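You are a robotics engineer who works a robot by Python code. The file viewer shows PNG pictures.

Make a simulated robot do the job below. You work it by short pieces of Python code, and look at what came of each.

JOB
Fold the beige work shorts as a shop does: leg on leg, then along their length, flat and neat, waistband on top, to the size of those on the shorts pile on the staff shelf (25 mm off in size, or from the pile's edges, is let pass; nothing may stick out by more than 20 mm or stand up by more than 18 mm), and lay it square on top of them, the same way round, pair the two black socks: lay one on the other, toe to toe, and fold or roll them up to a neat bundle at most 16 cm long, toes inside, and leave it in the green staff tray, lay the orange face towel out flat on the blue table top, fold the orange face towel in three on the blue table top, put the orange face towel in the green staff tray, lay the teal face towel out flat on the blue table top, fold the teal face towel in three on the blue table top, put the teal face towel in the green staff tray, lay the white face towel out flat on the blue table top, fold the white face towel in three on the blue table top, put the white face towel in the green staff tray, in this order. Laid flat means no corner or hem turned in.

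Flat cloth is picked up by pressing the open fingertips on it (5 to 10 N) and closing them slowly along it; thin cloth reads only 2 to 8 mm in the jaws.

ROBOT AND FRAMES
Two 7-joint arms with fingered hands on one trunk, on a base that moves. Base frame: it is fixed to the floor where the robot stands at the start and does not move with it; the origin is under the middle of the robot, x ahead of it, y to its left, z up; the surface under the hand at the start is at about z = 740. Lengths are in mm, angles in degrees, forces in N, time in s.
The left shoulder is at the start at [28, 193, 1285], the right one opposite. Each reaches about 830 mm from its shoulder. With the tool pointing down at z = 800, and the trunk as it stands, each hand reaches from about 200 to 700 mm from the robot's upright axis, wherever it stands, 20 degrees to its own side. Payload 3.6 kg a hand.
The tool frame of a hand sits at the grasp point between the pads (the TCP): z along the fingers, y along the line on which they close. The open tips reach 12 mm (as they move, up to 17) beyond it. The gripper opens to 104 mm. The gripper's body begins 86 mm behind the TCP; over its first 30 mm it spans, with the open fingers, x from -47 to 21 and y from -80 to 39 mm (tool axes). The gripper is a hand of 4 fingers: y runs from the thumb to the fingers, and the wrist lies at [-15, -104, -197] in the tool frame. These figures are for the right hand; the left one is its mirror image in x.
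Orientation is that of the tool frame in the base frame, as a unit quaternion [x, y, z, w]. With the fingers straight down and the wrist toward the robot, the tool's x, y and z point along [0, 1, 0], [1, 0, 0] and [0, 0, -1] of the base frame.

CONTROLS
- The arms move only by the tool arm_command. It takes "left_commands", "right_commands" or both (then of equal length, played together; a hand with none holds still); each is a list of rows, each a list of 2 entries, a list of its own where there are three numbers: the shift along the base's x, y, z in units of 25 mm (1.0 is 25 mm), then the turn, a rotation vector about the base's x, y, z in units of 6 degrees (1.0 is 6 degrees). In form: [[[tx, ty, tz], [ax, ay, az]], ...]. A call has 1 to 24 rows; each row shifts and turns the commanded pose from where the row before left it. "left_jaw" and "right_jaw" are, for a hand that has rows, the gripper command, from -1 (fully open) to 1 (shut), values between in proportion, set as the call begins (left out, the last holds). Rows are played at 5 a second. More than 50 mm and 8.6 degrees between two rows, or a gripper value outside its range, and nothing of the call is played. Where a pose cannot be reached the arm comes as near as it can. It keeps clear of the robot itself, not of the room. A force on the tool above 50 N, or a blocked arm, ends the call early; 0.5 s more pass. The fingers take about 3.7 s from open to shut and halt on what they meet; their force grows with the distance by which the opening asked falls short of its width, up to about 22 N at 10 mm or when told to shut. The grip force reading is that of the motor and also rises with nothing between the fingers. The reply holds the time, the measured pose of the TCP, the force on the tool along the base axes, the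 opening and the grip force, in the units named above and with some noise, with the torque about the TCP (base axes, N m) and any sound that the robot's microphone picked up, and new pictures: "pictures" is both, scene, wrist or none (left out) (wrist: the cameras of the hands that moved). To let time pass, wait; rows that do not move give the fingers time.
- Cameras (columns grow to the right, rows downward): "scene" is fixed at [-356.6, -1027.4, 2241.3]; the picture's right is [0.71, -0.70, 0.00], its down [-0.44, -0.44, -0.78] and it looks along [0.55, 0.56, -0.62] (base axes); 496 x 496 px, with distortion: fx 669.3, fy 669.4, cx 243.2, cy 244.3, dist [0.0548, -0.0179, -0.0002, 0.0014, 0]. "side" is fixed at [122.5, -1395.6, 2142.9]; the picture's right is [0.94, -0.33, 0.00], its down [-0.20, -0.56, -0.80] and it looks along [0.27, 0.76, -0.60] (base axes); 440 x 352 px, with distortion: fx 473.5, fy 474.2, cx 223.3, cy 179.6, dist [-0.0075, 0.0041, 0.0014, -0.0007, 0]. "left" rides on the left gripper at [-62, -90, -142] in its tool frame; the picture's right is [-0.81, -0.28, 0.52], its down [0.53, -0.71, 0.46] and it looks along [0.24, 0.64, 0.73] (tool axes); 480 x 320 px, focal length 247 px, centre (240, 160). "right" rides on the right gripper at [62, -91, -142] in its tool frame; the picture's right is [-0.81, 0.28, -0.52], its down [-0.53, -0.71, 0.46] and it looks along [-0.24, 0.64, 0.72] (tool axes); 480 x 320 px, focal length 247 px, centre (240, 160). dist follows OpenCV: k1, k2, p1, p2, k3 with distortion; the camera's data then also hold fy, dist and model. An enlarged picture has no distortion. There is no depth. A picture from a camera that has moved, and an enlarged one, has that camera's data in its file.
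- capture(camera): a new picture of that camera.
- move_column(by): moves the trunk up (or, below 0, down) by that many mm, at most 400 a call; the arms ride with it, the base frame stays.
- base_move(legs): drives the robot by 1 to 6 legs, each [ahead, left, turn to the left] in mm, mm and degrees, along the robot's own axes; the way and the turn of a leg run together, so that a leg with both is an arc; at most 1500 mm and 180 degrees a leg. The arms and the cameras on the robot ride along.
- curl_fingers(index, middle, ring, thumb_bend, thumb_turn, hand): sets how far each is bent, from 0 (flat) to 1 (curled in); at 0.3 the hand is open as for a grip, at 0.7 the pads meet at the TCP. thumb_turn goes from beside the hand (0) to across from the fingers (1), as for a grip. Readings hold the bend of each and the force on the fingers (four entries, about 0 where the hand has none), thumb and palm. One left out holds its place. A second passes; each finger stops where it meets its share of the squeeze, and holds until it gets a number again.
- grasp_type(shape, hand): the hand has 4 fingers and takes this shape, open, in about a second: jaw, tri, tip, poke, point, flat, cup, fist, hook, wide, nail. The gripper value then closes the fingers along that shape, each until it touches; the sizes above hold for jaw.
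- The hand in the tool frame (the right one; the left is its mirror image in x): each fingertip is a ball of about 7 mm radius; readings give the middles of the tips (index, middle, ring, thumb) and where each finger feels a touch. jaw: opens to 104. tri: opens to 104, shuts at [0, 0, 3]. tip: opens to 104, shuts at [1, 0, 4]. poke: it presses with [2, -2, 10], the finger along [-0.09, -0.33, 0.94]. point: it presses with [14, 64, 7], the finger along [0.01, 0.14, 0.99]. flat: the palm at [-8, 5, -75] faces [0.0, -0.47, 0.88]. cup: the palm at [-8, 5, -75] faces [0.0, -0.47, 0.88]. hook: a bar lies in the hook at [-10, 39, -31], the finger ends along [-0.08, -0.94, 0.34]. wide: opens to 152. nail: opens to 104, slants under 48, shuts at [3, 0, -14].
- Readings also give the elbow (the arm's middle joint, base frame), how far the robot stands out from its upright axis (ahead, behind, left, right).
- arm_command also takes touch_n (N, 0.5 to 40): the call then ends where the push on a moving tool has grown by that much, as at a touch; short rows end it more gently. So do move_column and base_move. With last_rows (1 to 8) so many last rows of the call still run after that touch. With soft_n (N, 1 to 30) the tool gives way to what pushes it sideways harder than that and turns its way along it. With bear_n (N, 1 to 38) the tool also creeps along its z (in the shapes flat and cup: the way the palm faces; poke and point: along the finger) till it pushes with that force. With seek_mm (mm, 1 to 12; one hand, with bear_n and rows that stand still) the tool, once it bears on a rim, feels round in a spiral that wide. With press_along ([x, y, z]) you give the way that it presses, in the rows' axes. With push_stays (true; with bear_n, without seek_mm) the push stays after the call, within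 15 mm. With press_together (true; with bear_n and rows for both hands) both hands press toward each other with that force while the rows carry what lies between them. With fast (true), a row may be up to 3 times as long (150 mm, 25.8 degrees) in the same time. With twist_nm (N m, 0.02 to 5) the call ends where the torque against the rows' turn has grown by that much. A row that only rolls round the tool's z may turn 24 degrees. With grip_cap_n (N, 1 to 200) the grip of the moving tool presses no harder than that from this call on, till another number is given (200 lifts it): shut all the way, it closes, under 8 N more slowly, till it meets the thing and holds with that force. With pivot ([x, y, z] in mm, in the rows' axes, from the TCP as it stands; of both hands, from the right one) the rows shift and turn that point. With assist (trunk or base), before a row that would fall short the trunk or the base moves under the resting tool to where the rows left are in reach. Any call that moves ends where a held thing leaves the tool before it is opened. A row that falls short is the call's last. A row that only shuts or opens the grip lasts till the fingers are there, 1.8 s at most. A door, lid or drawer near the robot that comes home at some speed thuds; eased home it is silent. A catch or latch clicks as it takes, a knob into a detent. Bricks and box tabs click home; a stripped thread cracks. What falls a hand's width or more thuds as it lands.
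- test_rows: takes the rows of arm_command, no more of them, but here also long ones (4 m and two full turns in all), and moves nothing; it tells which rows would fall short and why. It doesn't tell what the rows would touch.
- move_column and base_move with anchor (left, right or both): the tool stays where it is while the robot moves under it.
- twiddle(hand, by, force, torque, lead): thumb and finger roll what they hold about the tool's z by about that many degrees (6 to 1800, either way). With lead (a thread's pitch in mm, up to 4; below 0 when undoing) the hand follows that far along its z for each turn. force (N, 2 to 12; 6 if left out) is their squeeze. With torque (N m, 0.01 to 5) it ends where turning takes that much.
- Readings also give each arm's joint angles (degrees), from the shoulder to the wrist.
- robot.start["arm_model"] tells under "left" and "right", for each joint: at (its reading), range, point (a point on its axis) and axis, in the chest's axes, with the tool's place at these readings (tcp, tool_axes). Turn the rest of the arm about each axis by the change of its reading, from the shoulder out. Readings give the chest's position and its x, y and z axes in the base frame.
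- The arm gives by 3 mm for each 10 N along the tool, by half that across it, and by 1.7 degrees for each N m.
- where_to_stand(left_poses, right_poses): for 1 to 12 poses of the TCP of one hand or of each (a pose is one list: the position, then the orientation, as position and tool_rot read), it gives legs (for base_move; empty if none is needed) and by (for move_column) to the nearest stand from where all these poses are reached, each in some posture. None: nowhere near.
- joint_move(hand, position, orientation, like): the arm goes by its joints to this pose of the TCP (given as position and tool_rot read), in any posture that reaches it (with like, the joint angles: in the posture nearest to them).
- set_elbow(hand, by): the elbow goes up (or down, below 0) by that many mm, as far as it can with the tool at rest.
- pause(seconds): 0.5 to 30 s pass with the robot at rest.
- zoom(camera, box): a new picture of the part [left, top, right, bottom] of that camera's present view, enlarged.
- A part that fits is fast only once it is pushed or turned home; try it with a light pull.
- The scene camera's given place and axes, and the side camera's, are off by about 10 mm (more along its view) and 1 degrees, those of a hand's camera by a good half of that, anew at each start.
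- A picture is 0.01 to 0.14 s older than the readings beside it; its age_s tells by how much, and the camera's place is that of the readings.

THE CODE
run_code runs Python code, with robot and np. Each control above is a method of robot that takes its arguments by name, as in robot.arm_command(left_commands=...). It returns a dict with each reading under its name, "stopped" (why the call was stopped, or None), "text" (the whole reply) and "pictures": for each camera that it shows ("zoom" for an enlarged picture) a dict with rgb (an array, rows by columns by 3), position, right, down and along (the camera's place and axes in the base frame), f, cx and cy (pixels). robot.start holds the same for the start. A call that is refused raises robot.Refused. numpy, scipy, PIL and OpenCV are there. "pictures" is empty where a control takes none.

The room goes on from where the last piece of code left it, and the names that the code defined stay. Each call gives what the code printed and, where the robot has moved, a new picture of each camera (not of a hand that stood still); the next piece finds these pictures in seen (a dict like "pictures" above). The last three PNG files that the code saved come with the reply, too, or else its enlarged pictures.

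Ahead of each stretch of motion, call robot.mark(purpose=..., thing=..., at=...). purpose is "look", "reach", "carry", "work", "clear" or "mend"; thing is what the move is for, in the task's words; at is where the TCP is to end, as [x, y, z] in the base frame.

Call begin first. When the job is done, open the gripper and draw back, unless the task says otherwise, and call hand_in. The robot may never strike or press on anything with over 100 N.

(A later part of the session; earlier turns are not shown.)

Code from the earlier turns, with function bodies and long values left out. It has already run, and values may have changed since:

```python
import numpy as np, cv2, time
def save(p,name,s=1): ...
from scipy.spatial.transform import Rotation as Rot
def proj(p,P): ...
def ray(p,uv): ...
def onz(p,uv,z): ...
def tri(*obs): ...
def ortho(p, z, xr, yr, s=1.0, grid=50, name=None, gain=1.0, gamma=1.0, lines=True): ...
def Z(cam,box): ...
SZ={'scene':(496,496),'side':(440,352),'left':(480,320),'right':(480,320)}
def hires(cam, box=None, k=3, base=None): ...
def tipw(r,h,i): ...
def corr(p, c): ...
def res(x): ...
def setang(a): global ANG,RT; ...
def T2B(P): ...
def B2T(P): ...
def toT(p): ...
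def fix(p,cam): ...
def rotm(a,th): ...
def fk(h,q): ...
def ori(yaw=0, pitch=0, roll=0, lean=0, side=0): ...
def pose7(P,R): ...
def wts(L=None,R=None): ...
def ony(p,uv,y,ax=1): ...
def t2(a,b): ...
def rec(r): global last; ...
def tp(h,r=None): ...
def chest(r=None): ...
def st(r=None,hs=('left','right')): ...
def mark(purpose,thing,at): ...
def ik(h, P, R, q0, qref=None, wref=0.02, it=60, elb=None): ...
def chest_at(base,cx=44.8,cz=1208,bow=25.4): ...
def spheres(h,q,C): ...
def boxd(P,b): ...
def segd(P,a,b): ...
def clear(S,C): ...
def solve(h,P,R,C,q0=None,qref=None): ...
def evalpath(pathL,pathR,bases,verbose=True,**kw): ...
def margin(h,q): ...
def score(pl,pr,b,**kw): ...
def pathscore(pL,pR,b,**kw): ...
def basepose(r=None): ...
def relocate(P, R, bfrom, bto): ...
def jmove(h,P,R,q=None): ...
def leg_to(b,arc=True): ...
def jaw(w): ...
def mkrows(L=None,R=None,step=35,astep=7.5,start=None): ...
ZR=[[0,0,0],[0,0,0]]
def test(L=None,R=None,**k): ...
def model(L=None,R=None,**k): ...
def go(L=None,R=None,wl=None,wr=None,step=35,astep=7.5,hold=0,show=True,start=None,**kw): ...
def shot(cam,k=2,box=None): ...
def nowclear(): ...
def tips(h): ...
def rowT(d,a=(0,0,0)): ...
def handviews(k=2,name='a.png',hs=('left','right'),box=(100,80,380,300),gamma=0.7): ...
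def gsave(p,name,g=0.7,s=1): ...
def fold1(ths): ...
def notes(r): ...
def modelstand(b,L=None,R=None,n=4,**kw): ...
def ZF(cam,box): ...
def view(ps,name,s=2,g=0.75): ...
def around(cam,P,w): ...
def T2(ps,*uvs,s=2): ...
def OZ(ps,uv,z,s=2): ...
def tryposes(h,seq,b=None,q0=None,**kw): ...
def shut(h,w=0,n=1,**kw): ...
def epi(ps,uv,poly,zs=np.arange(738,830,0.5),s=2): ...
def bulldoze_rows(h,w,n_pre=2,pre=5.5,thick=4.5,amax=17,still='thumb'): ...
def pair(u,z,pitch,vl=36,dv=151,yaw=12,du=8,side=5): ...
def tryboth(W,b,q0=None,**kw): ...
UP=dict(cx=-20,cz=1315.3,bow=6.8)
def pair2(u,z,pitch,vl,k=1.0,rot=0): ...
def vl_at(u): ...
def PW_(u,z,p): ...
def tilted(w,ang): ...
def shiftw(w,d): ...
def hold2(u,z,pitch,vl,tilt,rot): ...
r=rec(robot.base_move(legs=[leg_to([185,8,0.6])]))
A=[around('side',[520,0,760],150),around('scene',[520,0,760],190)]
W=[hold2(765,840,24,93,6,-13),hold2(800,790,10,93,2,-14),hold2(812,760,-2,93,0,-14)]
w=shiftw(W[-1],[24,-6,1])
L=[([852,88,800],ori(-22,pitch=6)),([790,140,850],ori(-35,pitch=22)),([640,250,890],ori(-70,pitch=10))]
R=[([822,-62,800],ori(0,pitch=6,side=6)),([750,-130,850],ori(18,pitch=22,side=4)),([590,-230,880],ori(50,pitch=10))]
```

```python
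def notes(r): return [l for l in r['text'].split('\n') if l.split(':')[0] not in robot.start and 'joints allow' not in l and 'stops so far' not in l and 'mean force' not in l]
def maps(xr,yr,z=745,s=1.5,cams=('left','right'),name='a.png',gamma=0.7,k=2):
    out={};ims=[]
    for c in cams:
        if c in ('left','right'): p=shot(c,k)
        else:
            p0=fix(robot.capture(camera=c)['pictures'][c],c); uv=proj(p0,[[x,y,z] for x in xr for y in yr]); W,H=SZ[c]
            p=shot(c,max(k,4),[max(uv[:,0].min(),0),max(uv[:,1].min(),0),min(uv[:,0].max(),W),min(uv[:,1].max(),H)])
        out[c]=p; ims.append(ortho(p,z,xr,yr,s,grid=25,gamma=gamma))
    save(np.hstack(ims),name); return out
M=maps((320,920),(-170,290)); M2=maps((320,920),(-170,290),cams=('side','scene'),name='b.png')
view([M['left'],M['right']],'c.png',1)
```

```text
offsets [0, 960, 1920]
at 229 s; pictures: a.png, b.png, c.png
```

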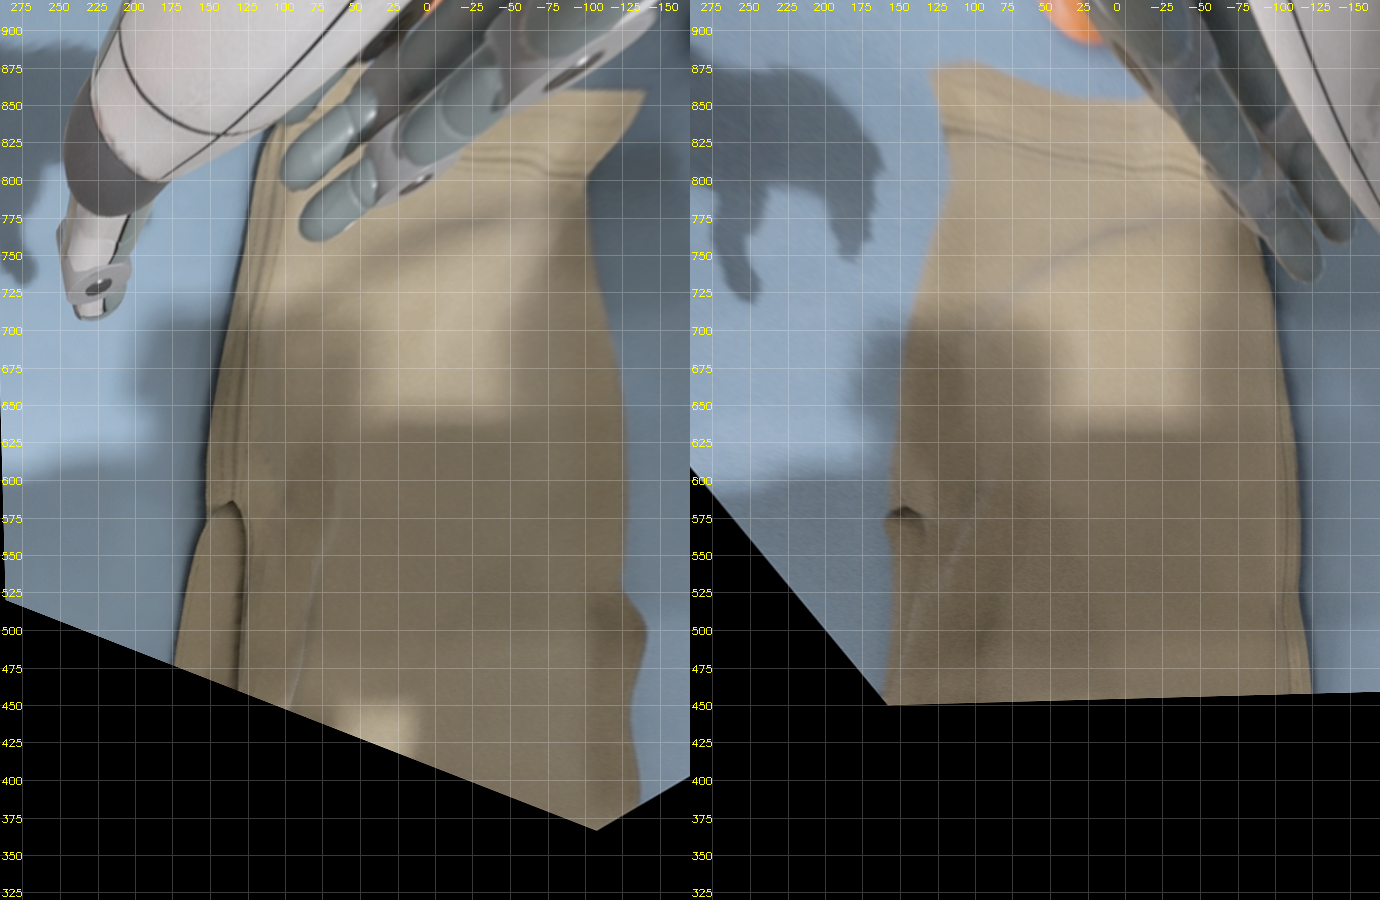

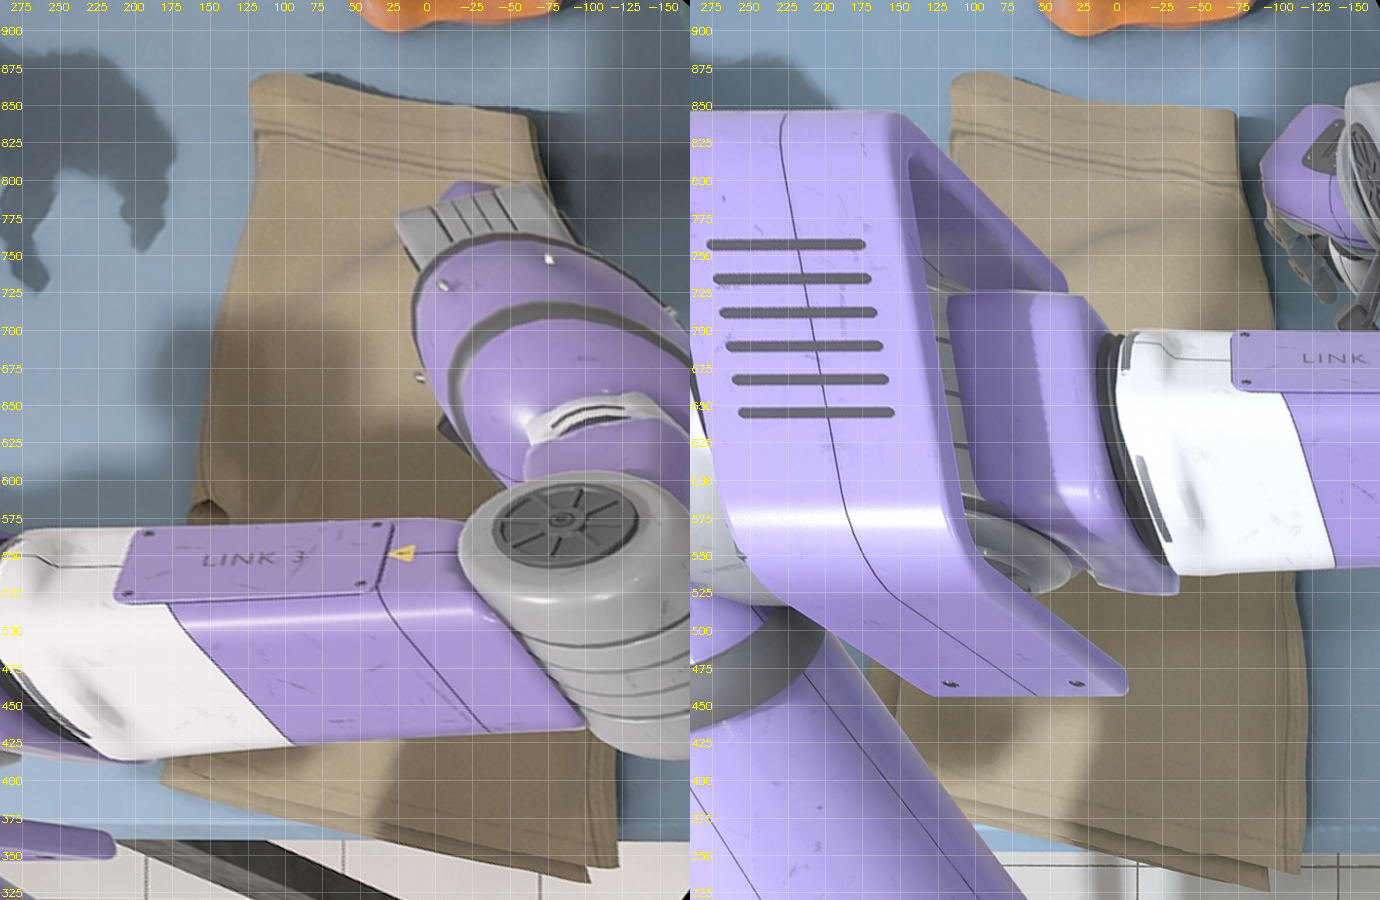

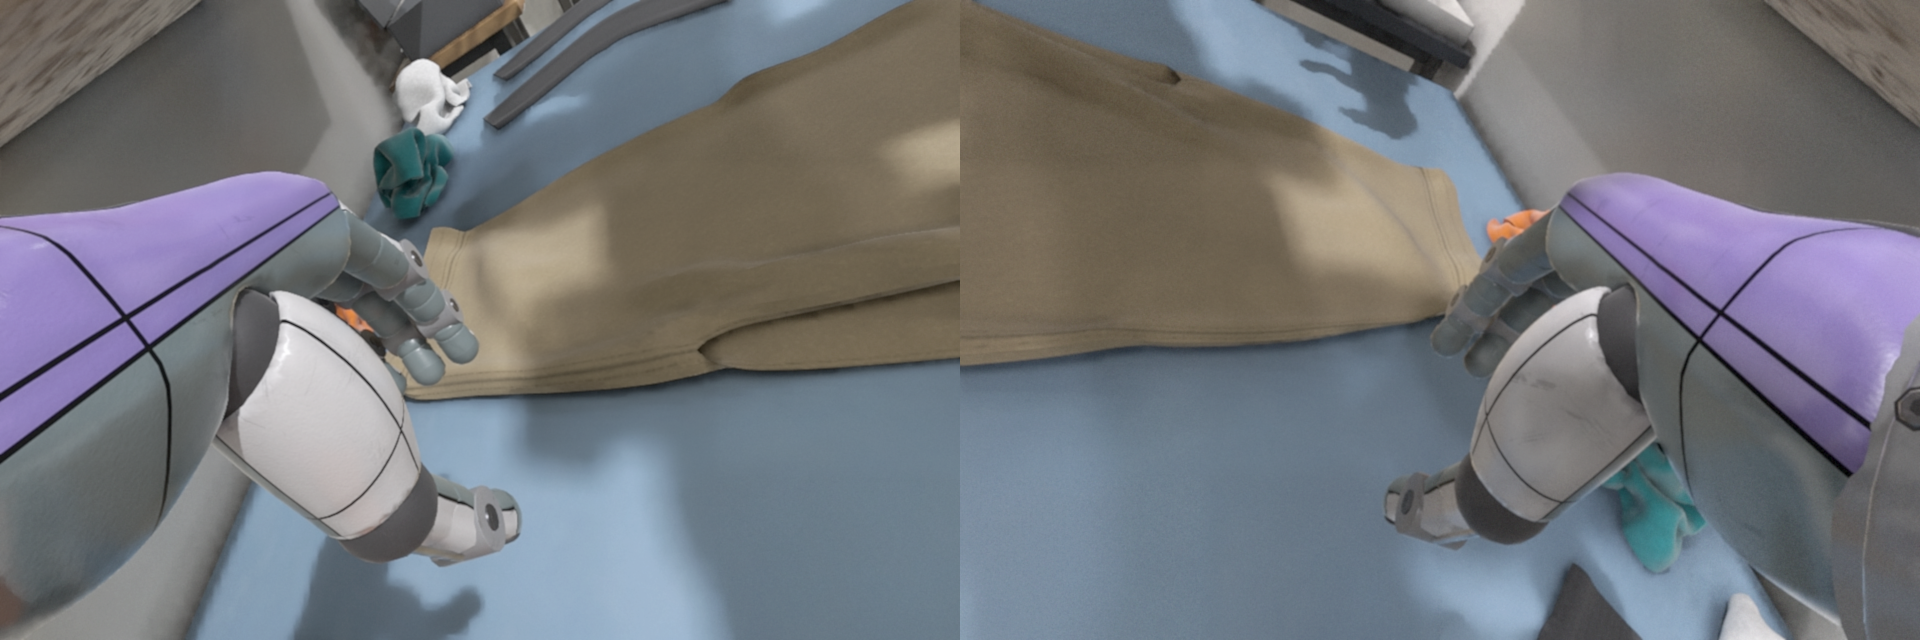

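```python
DS=Rot.from_euler('z',-9,degrees=True)
def SF(a,b,z): return DS.apply([a,b,z])
YG=58
def gl(p,yaw=YG,rot=-9): return Rot.from_euler('z',rot,degrees=True)*ori(-yaw,pitch=p)
def gr(p,yaw=YG,rot=-9): return Rot.from_euler('z',rot,degrees=True)*ori(yaw,pitch=p)
# finger (stationary) and thumb spots
w0=44; d0=w0+14
fL=SF(580,242-34,0); fR=SF(580,-24+34,0)
yL=gl(0).as_matrix()[:,1]; yR=gr(0).as_matrix()[:,1]
cL=fL-yL*d0/2; cR=fR-yR*d0/2; print(cL,cR,'thumb b',DS.inv().apply(fL-yL*d0),DS.inv().apply(fR-yR*d0))
eL=fL-yL*7; eR=fR-yR*7; sep=np.linalg.norm(eL-eR); print(eL,eR,sep)
def at(p,z): return np.array([p[0],p[1],z])
q=tryboth([((at(cL,790),gl(5)),(at(cR,790),gr(5))),((at(cL,754),gl(5)),(at(cR,754),gr(5))),((at(eL,754),gl(17)),(at(eR,754),gr(17))),((at(eL,900),gl(35)),(at(eR,900),gr(35))),((at(eL,1030),gl(40)),(at(eR,1030),gr(40)))],basepose())
def hold3(u,z,vl,pitch,yaw,rot=-3.2,s=None):
    D=Rot.from_euler('z',rot,degrees=True); pl=np.array([u,vl,z],float)
    return (pl,gl(pitch,yaw,rot)),(pl+D.apply([0,-(s or sep),0]),gr(pitch,yaw,rot))
print('up'); q=tryboth([hold3(610,1130,130,40,58,-9),hold3(620,1280,150,45,55,-6),hold3(640,1410,170,50,50)],basepose(),q,**UP)
MID=dict(cx=14,cz=1266,bow=15.8)
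for b in ([272,95,8],):
    print(b); q2=tryboth([hold3(760,1410,280,50,50),hold3(900,1400,285,55,42),hold3(1012,1372,279,58,34),hold3(960,1325,282,55,38),hold3(880,1245,286,48,44),hold3(810,1170,290,42,50),hold3(762,1120,293,35,55)],b,q,**MID)
```

```text
[594.1 141.4   0. ] [ 555.4 -102.7    0. ] thumb b [549.3 257.2   0. ] [549.3 -39.2   0. ]
[602.7 121.2   0. ] [569.8 -86.1   0. ] 209.87267334618997
[594, 141, 790] l e=0 [39, 46, -33, 109, 70, -57, -37] (('table', 9, 56), 182) | r e=0 [35, 52, -43, 124, 40, -48, 4] (('table', 9, 56), 161) | arms 163
[594, 141, 754] l e=0 [38, 44, -35, 103, 70, -54, -42] (('table', 9, 20), 177) | r e=0 [33, 50, -45, 118, 38, -43, 2] (('table', 9, 20), 166) | arms 163
[603, 121, 754] l e=0 [33, 41, -30, 99, 82, -47, -58] (('table', 9, 24), 165) | r e=0 [30, 50, -45, 114, 39, -26, -2] (('table', 9, 24), 167) | arms 139
[603, 121, 900] l e=0 [27, 45, -13, 114, 101, -49, -60] (('black', 4, 106), 167) | r e=0 [21, 61, -29, 132, 42, -15, 5] (('shelf', 8, 145), 145) | arms 162
[603, 121, 1030] l e=0 [35, 52, -6, 124, 106, -49, -42] (('shelf', 9, 64), 185) | r e=26 [23, 69, -13, 143, 48, -23, 18] (('shelf', 9, 84), 138) | arms 181
up
[610, 130, 1130] l e=0 [30, 46, -15, 107, 107, -55, -50] (('shelf', 9, 84), 172) | r e=0 [27, 61, -31, 132, 57, -25, 7] (('tray', 9, 100), 152) | arms 168
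[620, 150, 1280] l e=0 [45, 52, -12, 112, 107, -54, -29] (('shelf', 10, 206), 198) | r e=0 [51, 55, -28, 132, 65, -42, 17] (('tray', 9, 186), 167) | arms 175
[640, 170, 1410] l e=0 [66, 52, -15, 106, 101, -56, -12] (('shelf', 4, 293), 199) | r e=0 [74, 43, -30, 121, 66, -54, 22] (('tray', 2, 265), 169) | arms 182
[272, 95, 8]
[760, 280, 1410] l e=0 [89, 41, -21, 95, 101, -64, -14] (('shelf', 2, 231), 171) | r e=0 [91, 46, -25, 122, 66, -65, 29] (('tray', 2, 97), 122) | arms 182
[900, 285, 1400] l e=0 [95, 27, -25, 68, 95, -55, -31] (('wall', 9, 117), 147) | r e=0 [89, 37, -31, 101, 53, -51, 19] (('tray', 2, 68), 165) | arms 187
[1012, 279, 1372] l e=1 [105, 11, -23, 30, 96, -47, -58] (('wall', 9, 9), 109) | r e=0 [91, 28, -35, 78, 45, -37, 12] (('wall', 9, 23), 152) | arms 188
[960, 282, 1325] l e=0 [90, 21, -25, 58, 94, -49, -43] (('wall', 9, 58), 143) | r e=0 [82, 34, -34, 94, 46, -41, 16] (('tray', 3, 49), 170) | arms 186
[880, 286, 1245] l e=0 [75, 32, -25, 81, 96, -53, -37] (('strutL', 9, 96), 174) | r e=0 [69, 44, -33, 112, 48, -43, 20] (('tray', 4, 39), 190) | arms 180
[810, 290, 1170] l e=0 [62, 40, -23, 93, 101, -56, -39] (('shelf', 10, 64), 193) | r e=0 [58, 51, -34, 124, 50, -41, 21] (('tray', 4, 45), 186) | arms 173
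[762, 293, 1120] l e=0 [55, 45, -23, 99, 103, -60, -42] (('shelf', 10, 23), 202) | r e=0 [54, 55, -37, 129, 53, -42, 19] (('shelf', 10, 23), 171) | arms 163
at 229 s; pictures: none, as the robot has not moved
```

```python
w0=50; d0=w0+14; cL=fL-yL*d0/2; cR=fR-yR*d0/2
L=[(at(cL+[10,30,0],825),gl(7)),(at(cL,785),gl(5))]; R=[(at(cR+[5,-35,0],825),gr(7)),(at(cR,785),gr(5))]
model(L,R,step=25)
mark('reach','beige work shorts',at(cL,754))
go(L,R,step=25); print(tips('left'),tips('right'))
M=maps((480,700),(-170,230),s=2.2)
```

```text
model left env (51, 'table', 9, 6) body 185 err 0 jm 35 q [41.0, 47.0, -37.0, 108.0, 71.0, -55.0, -37.0]
model right env (51, 'table', 9, 6) body 164 err 0 jm 17 q [37.0, 55.0, -48.0, 123.0, 39.0, -44.0, 7.0]
t 230.6 stopped None | base [175.   6.] 0.2 chest [ 219.5    9.5 1209.5] bow 25.3 [-432.0, 104.0]
  left [593.1 143.6 785.2] y [0.39, -0.92, 0.09] z [0.04, -0.08, -1.0] F [0.2 0.  0.5] w 49.6 gf 0.1 ff [0.1, 0.0, 0.0, 0.1, 0.1, 0.1] 
     el [319.4 422.1 994. ] q [41.4, 47.9, -37.9, 108.2, 70.7, -53.6, -36.7]
  right [ 553.1 -104.6  785.4] y [0.65, 0.75, 0.08] z [0.05, 0.06, -1.0] F [0.1 0.3 0.2] w 50.2 gf 0.0 ff [0.0, 0.0, 0.0, 0.0, 0.0, 0.1] 
     el [ 303.6 -426.4 1014. ] q [38.0, 55.2, -48.2, 123.4, 39.3, -44.6, 7.7]
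[[600.8 111.6 783.9]
 [616.1 118.5 784.4]
 [630.3 125.2 787.8]
 [580.6 173.7 779.2]] [[ 569.7  -77.3  784.7]
 [ 582.5  -87.7  784.6]
 [ 594.1  -98.7  788.1]
 [ 531.2 -128.7  780.5]]
at 231 s; pictures: scene, right, left, side, a.png
```

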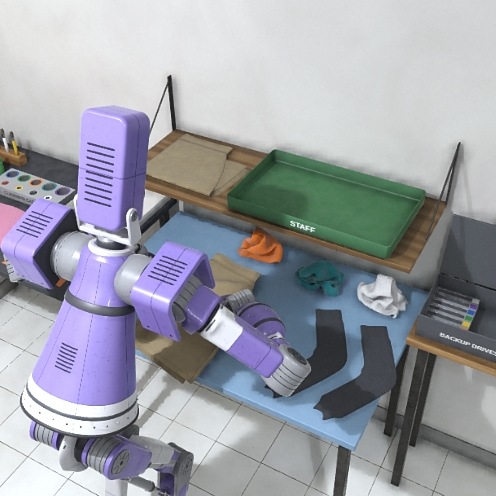

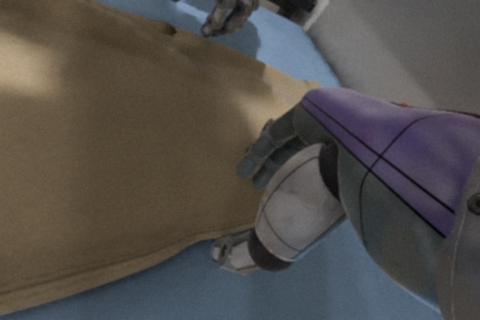

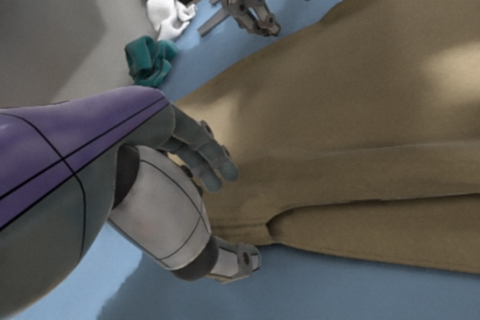

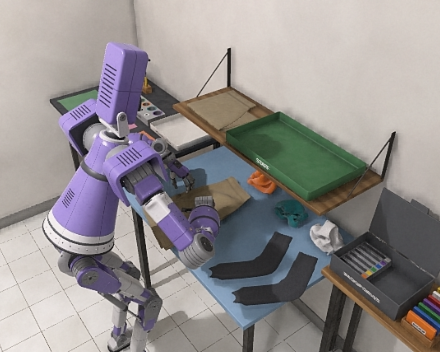

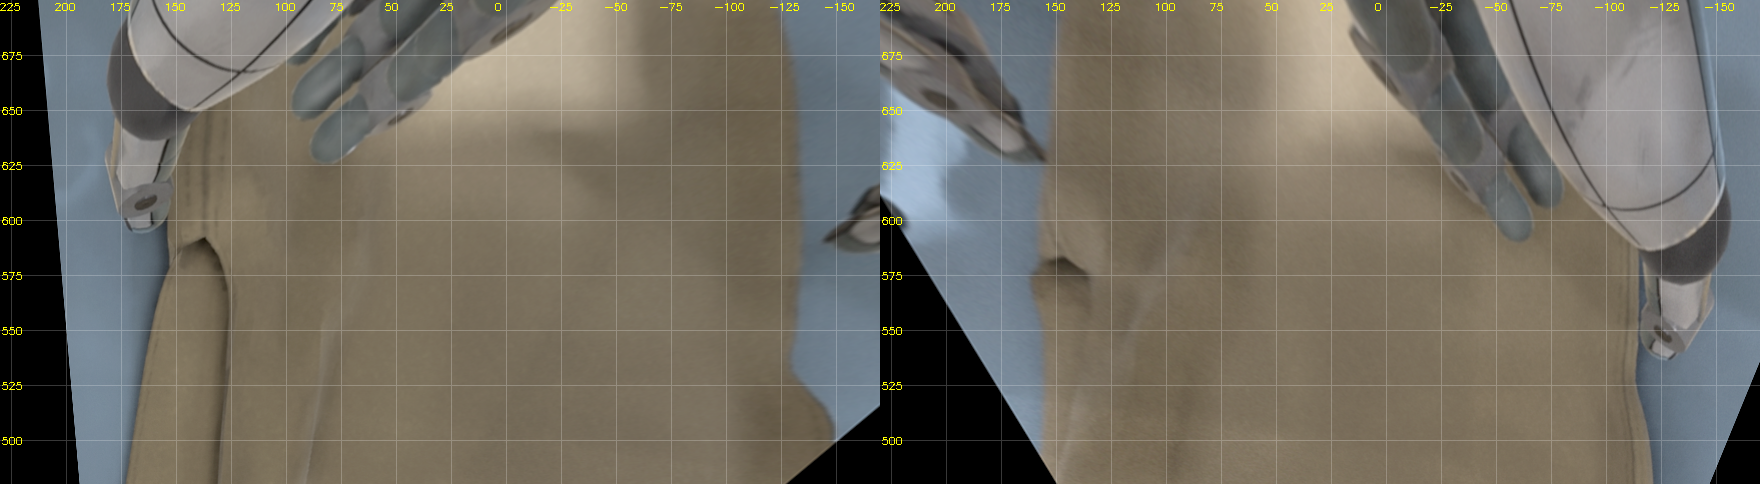

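```python
def scoop_rows(h,w,a0,thick=5.5,amax=22,sgn=+1,extra=3):
    # sgn +1: fingers stand still, thumb sweeps in (hand pitches forward); -1: thumb stands still
    p,R=tp(h); M=R.as_matrix(); x=M[:,0].copy(); x[2]=0; x/=np.linalg.norm(x); y=M[:,1].copy(); y[2]=0; y/=np.linalg.norm(y)
    n=int(np.ceil(w/5.6)); a=a0; rows=[]
    for i in range(n):
        d=14+w*(1-(i+1)/n); an=min(max(np.degrees(np.arcsin(min(thick/d,1))),a0),amax)
        rows.append(rowT(sgn*y*w/2/n,-sgn*x*(an-a))); a=an
    return rows+[ZR]*extra
go([(at(cL,757),gl(5.5))],[(at(cR,757),gr(5.5))],step=10,show=False)
r=rec(robot.arm_command(left_commands=[ZR]*4,right_commands=[ZR]*4,bear_n=7,press_along=[0,0,-1])); print(tips('left'),tips('right'))
mark('work','beige work shorts',at(eL,754))
r=rec(robot.arm_command(left_commands=scoop_rows('left',50,5.5),right_commands=scoop_rows('right',50,5.5),left_jaw=1,right_jaw=1,bear_n=7,press_along=[0,0,-1])); st(); print(tips('left'),tips('right'))
view([shot('left',2),shot('right',2)],'a.png',1)
```

```text
[[601.1 112.9 753.3]
 [616.4 119.9 753.8]
 [630.6 126.6 757.2]
 [581.  175.1 749. ]] [[ 570.2  -78.1  753.9]
 [ 583.1  -88.4  753.8]
 [ 594.7  -99.5  757.2]
 [ 531.8 -129.5  748.9]]
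t 235.5 stopped None | base [175.   6.] 0.2 chest [ 219.5    9.2 1209.4] bow 25.2 [-432.0, 104.0]
  left [604.  122.2 757.6] y [0.36, -0.85, 0.38] z [0.15, -0.34, -0.93] F [0.6 1.  4.6] w 0.0 gf 22.4 ff [0.1, 0.0, 0.0, 0.1, 0.1, 0.1] 
     el [294.2 401.5 966. ] q [33.6, 42.5, -32.6, 96.8, 93.0, -42.4, -66.7]
  right [569.3 -87.6 755.7] y [0.61, 0.7, 0.37] z [0.24, 0.29, -0.93] F [-0.4 -1.   4. ] w 0.0 gf 21.8 ff [0.0, 0.0, 0.0, 0.0, 0.2, 0.0] 
     el [ 278.4 -419.8 1000. ] q [30.5, 53.3, -48.9, 112.6, 38.0, -15.3, 0.6]
[[600.  113.5 754.1]
 [616.1 120.9 754.6]
 [630.1 131.9 757.2]
 [601.9 130.9 750. ]] [[ 566.6  -80.7  752. ]
 [ 578.   -92.6  751.8]
 [ 589.3 -104.9  754.9]
 [ 564.1  -93.8  748.8]]
offsets [0, 960, 1920]
at 236 s; pictures: scene, right, left, side, a.png
```

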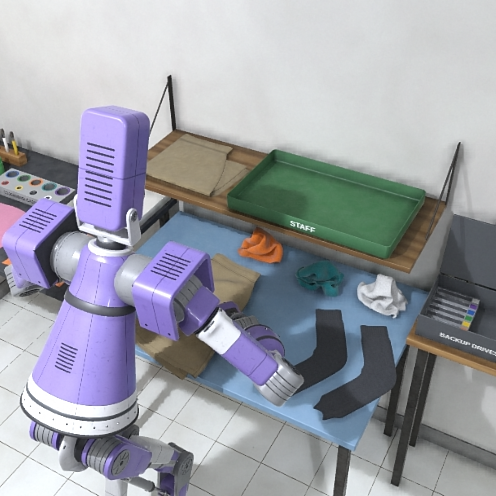

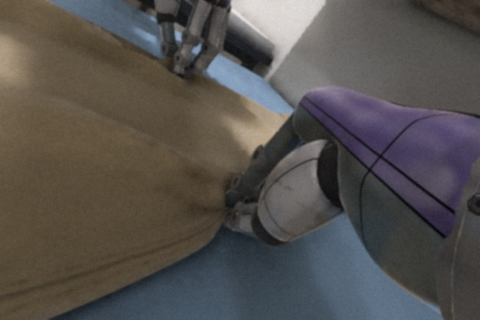

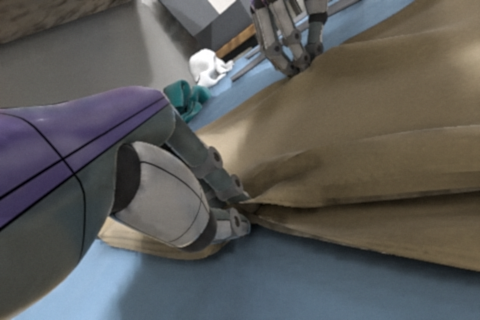

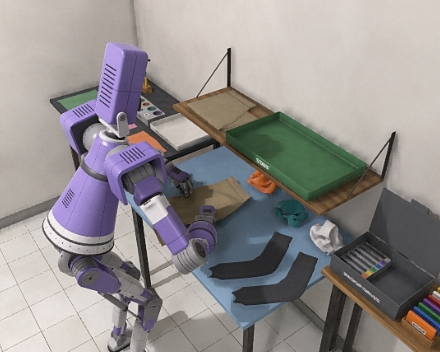

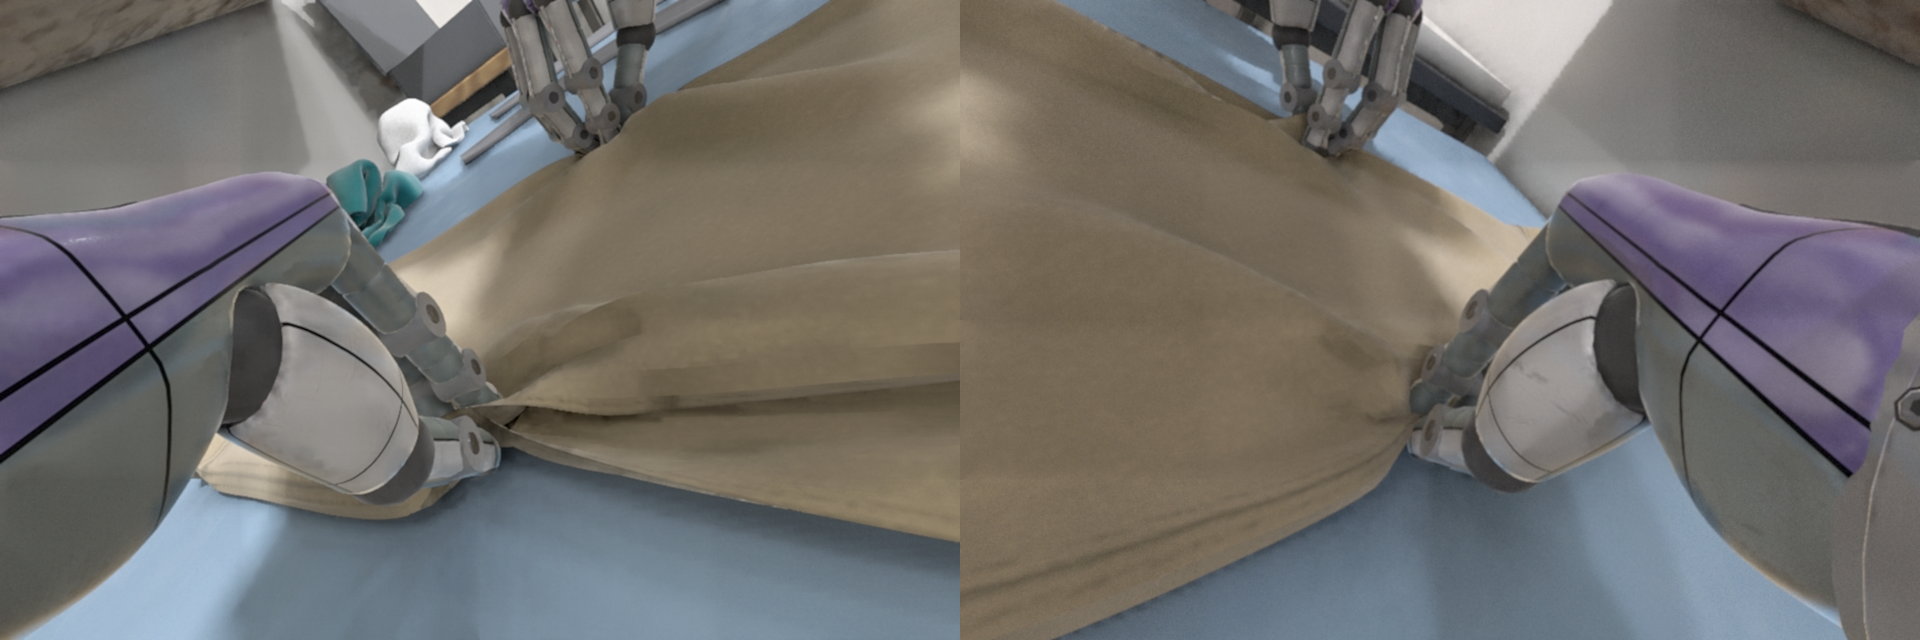

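```python
mark('carry','beige work shorts',[606,135,900])
pl,_=tp('left'); pr,_=tp('right'); bdir=DS.apply([0,1,0])
go([(at(pl+bdir*2,772),gl(26)),(at(pl+bdir*5,805),gl(32))],[(at(pr-bdir*2,772),gr(26)),(at(pr-bdir*7,805),gr(32))],step=10)
view([shot('left',2),shot('right',2)],'a.png',1)
A=[around('left',tp('left')[0],110),around('right',tp('right')[0],110)]; view(A,'b.png',2,0.6)
A=[around('side',[570,-60,780],70),around('scene',[570,-60,780],90)]; view(A,'c.png',2,0.6)
```

```text
t 237.3 stopped None | base [175.   6.] 0.2 chest [ 219.7    9.4 1209.5] bow 25.3 [-432.0, 104.0]
  left [603.5 127.1 802.6] y [0.33, -0.78, 0.53] z [0.2, -0.49, -0.85] F [ 0.8 -0.2 -0.1] w 0.0 gf 21.8 ff [0.1, 0.1, 0.0, 0.0, 0.0, 0.0] 
     el [275.1 407.4 967. ] q [28.4, 43.1, -23.9, 99.5, 106.2, -44.8, -76.5]
  right [568.4 -94.4 803. ] y [0.56, 0.64, 0.53] z [0.35, 0.4, -0.85] F [ 0.9  0.5 -0.1] w 0.0 gf 22.5 ff [0.0, 0.0, 0.1, 0.1, 0.1, 0.0] 
     el [ 262.8 -440.1 1023. ] q [25.8, 59.1, -45.2, 117.1, 38.4, -3.3, 1.5]
offsets [0, 960, 1920]
offsets [0, 960, 1920]
offsets [0, 880, 1872]
at 237 s; pictures: scene, right, left, side, a.png, b.png, c.png
```

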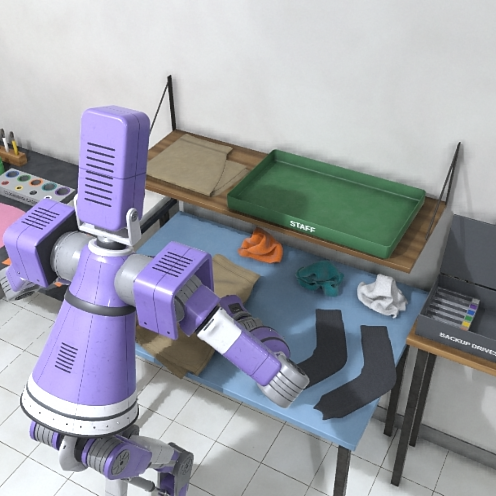

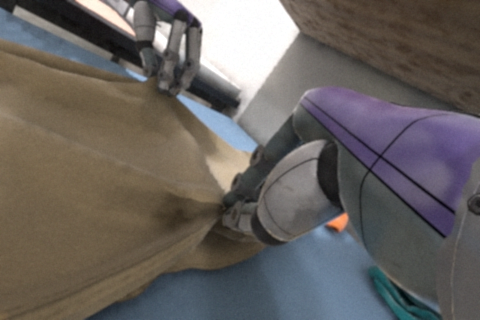

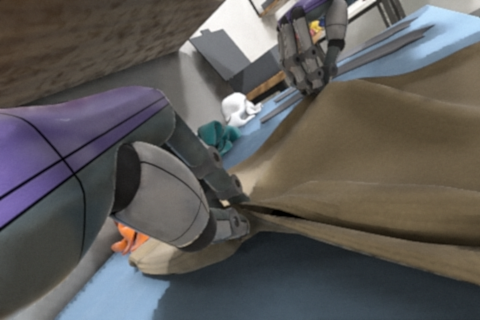

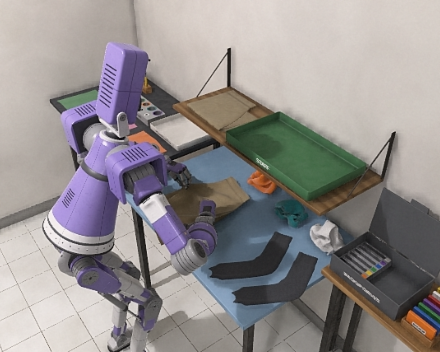

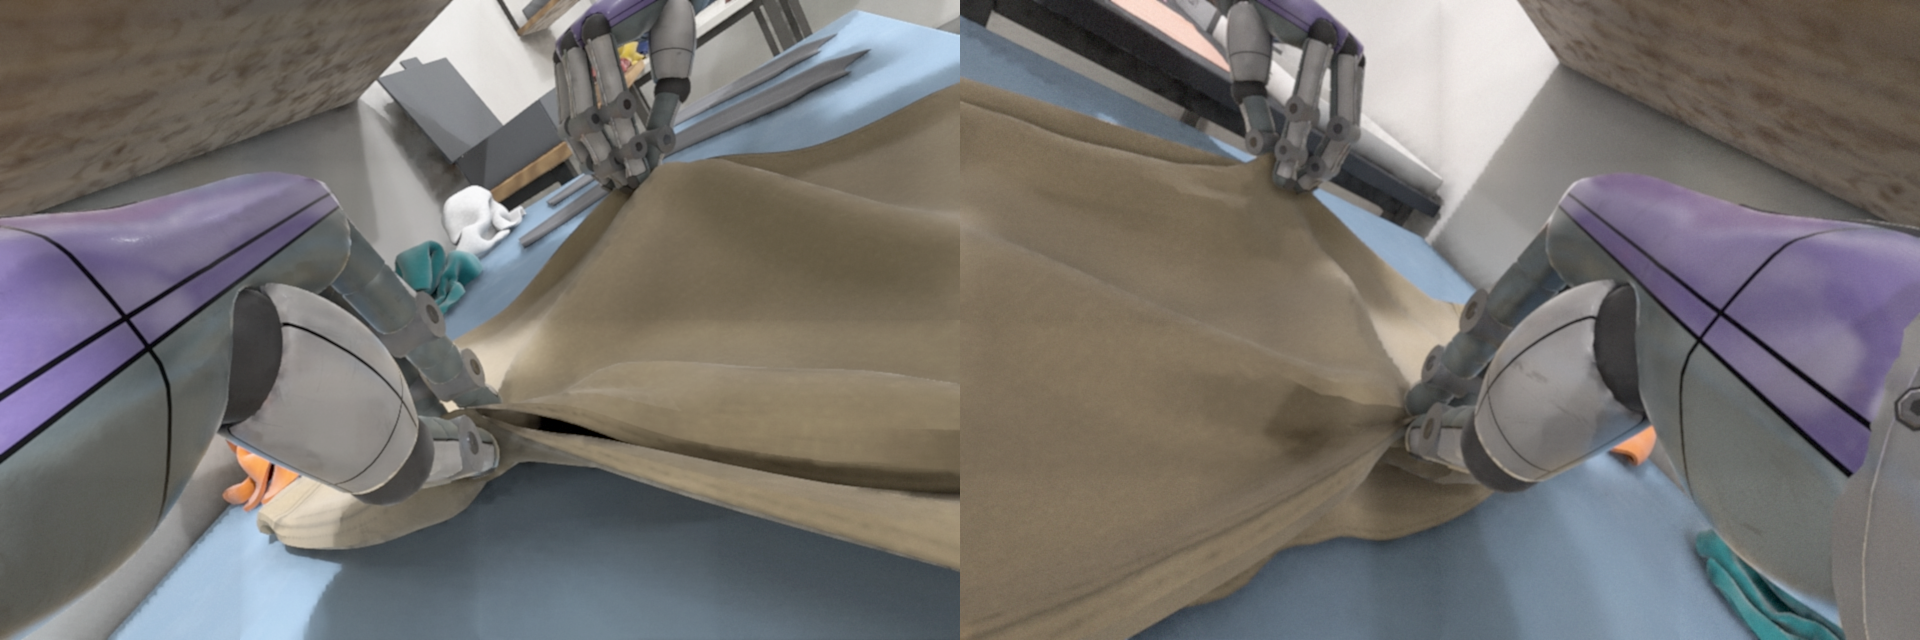

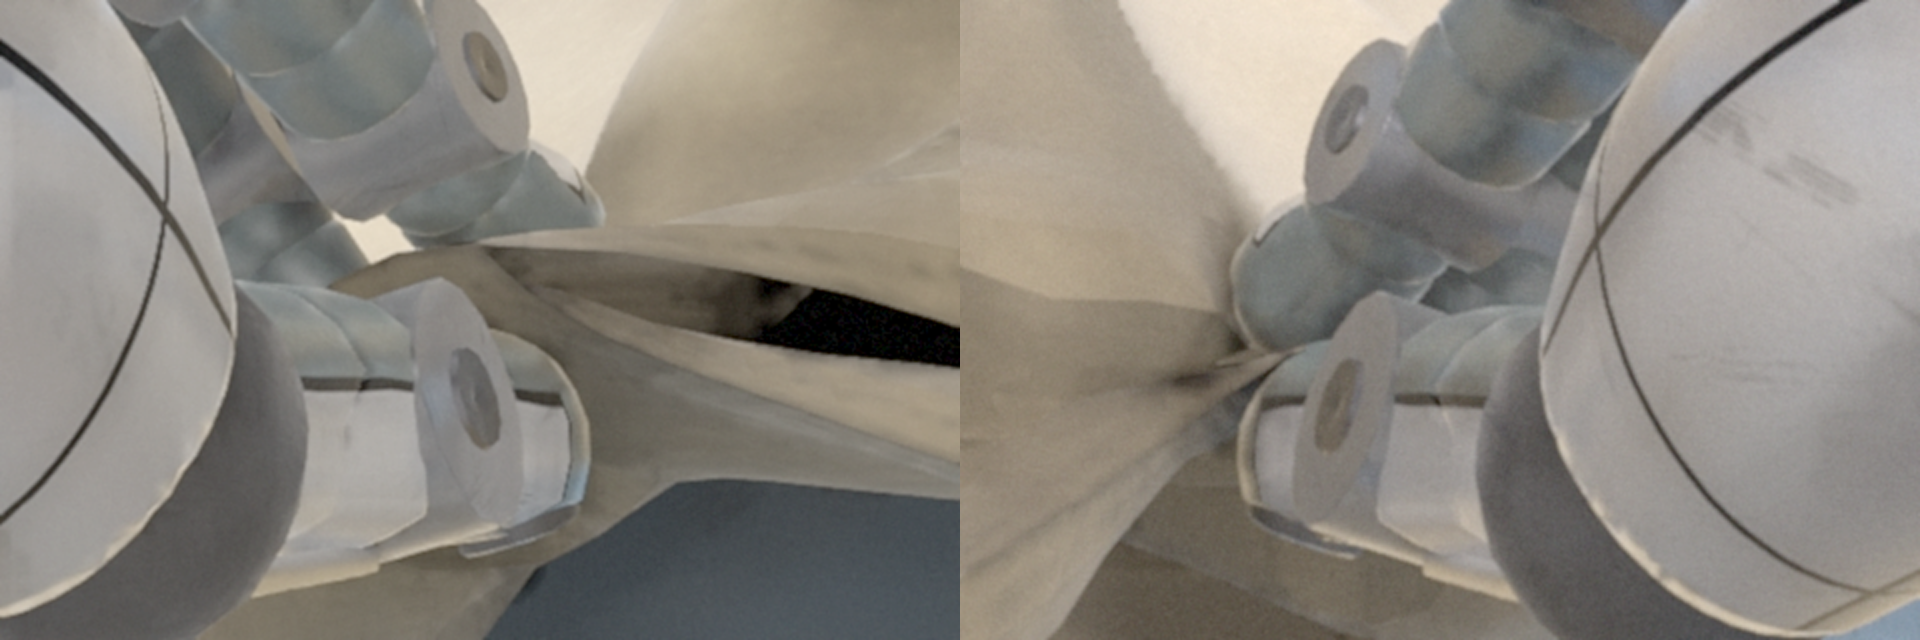

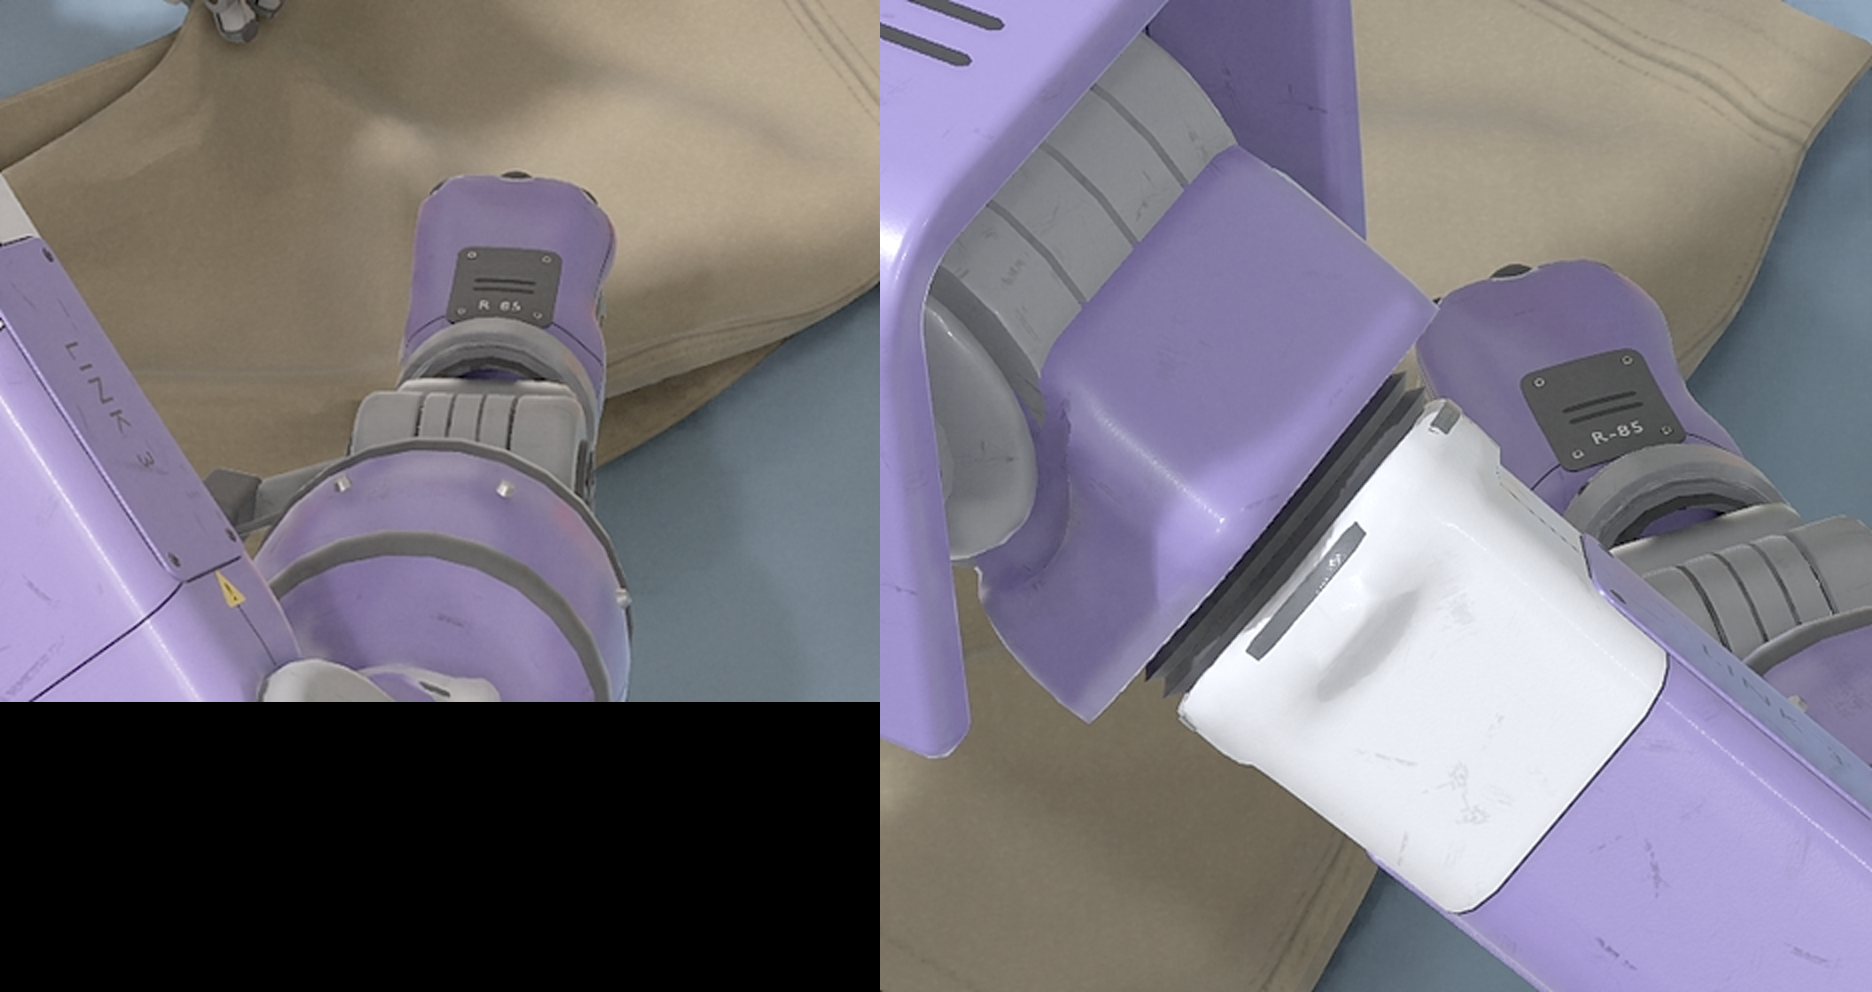

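```python
M=maps((440,700),(-190,0),z=742.5,s=3.5,cams=('right','side'),k=3)
```

```text
at 237 s; pictures: a.png
```

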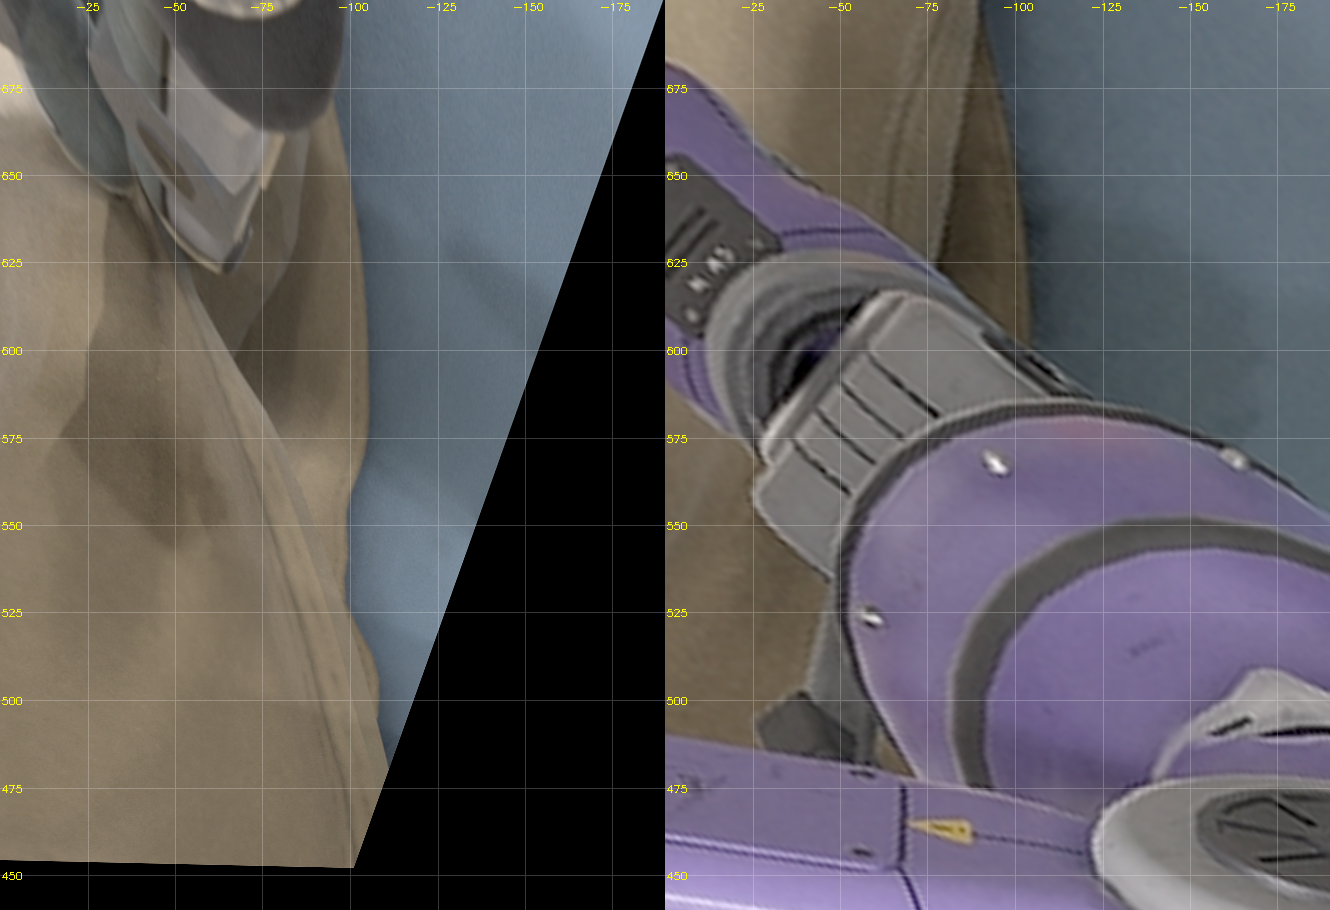

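```python
import time
st()
```

```text
t 237.3 stopped None | base [175.   6.] 0.2 chest [ 219.7    9.4 1209.5] bow 25.3 [-432.0, 104.0]
  left [603.5 127.1 802.6] y [0.33, -0.78, 0.53] z [0.2, -0.49, -0.85] F [ 0.8 -0.2 -0.1] w 0.0 gf 21.8 ff [0.1, 0.1, 0.0, 0.0, 0.0, 0.0] 
     el [275.1 407.4 967. ] q [28.4, 43.1, -23.9, 99.5, 106.2, -44.8, -76.5]
  right [568.4 -94.4 803. ] y [0.56, 0.64, 0.53] z [0.35, 0.4, -0.85] F [ 0.9  0.5 -0.1] w 0.0 gf 22.5 ff [0.0, 0.0, 0.1, 0.1, 0.1, 0.0] 
     el [ 262.8 -440.1 1023. ] q [25.8, 59.1, -45.2, 117.1, 38.4, -3.3, 1.5]
at 237 s; pictures: none, as the robot has not moved
```

```python
A=around('side',[600,0,760],150); B=around('scene',[600,0,760],170)
view([A,B],'a.png',2)
view([shot('left',2),shot('right',2)],'b.png',1)
```

```text
offsets [0, 880, 1872]
offsets [0, 960, 1920]
at 237 s; pictures: a.png, b.png
```

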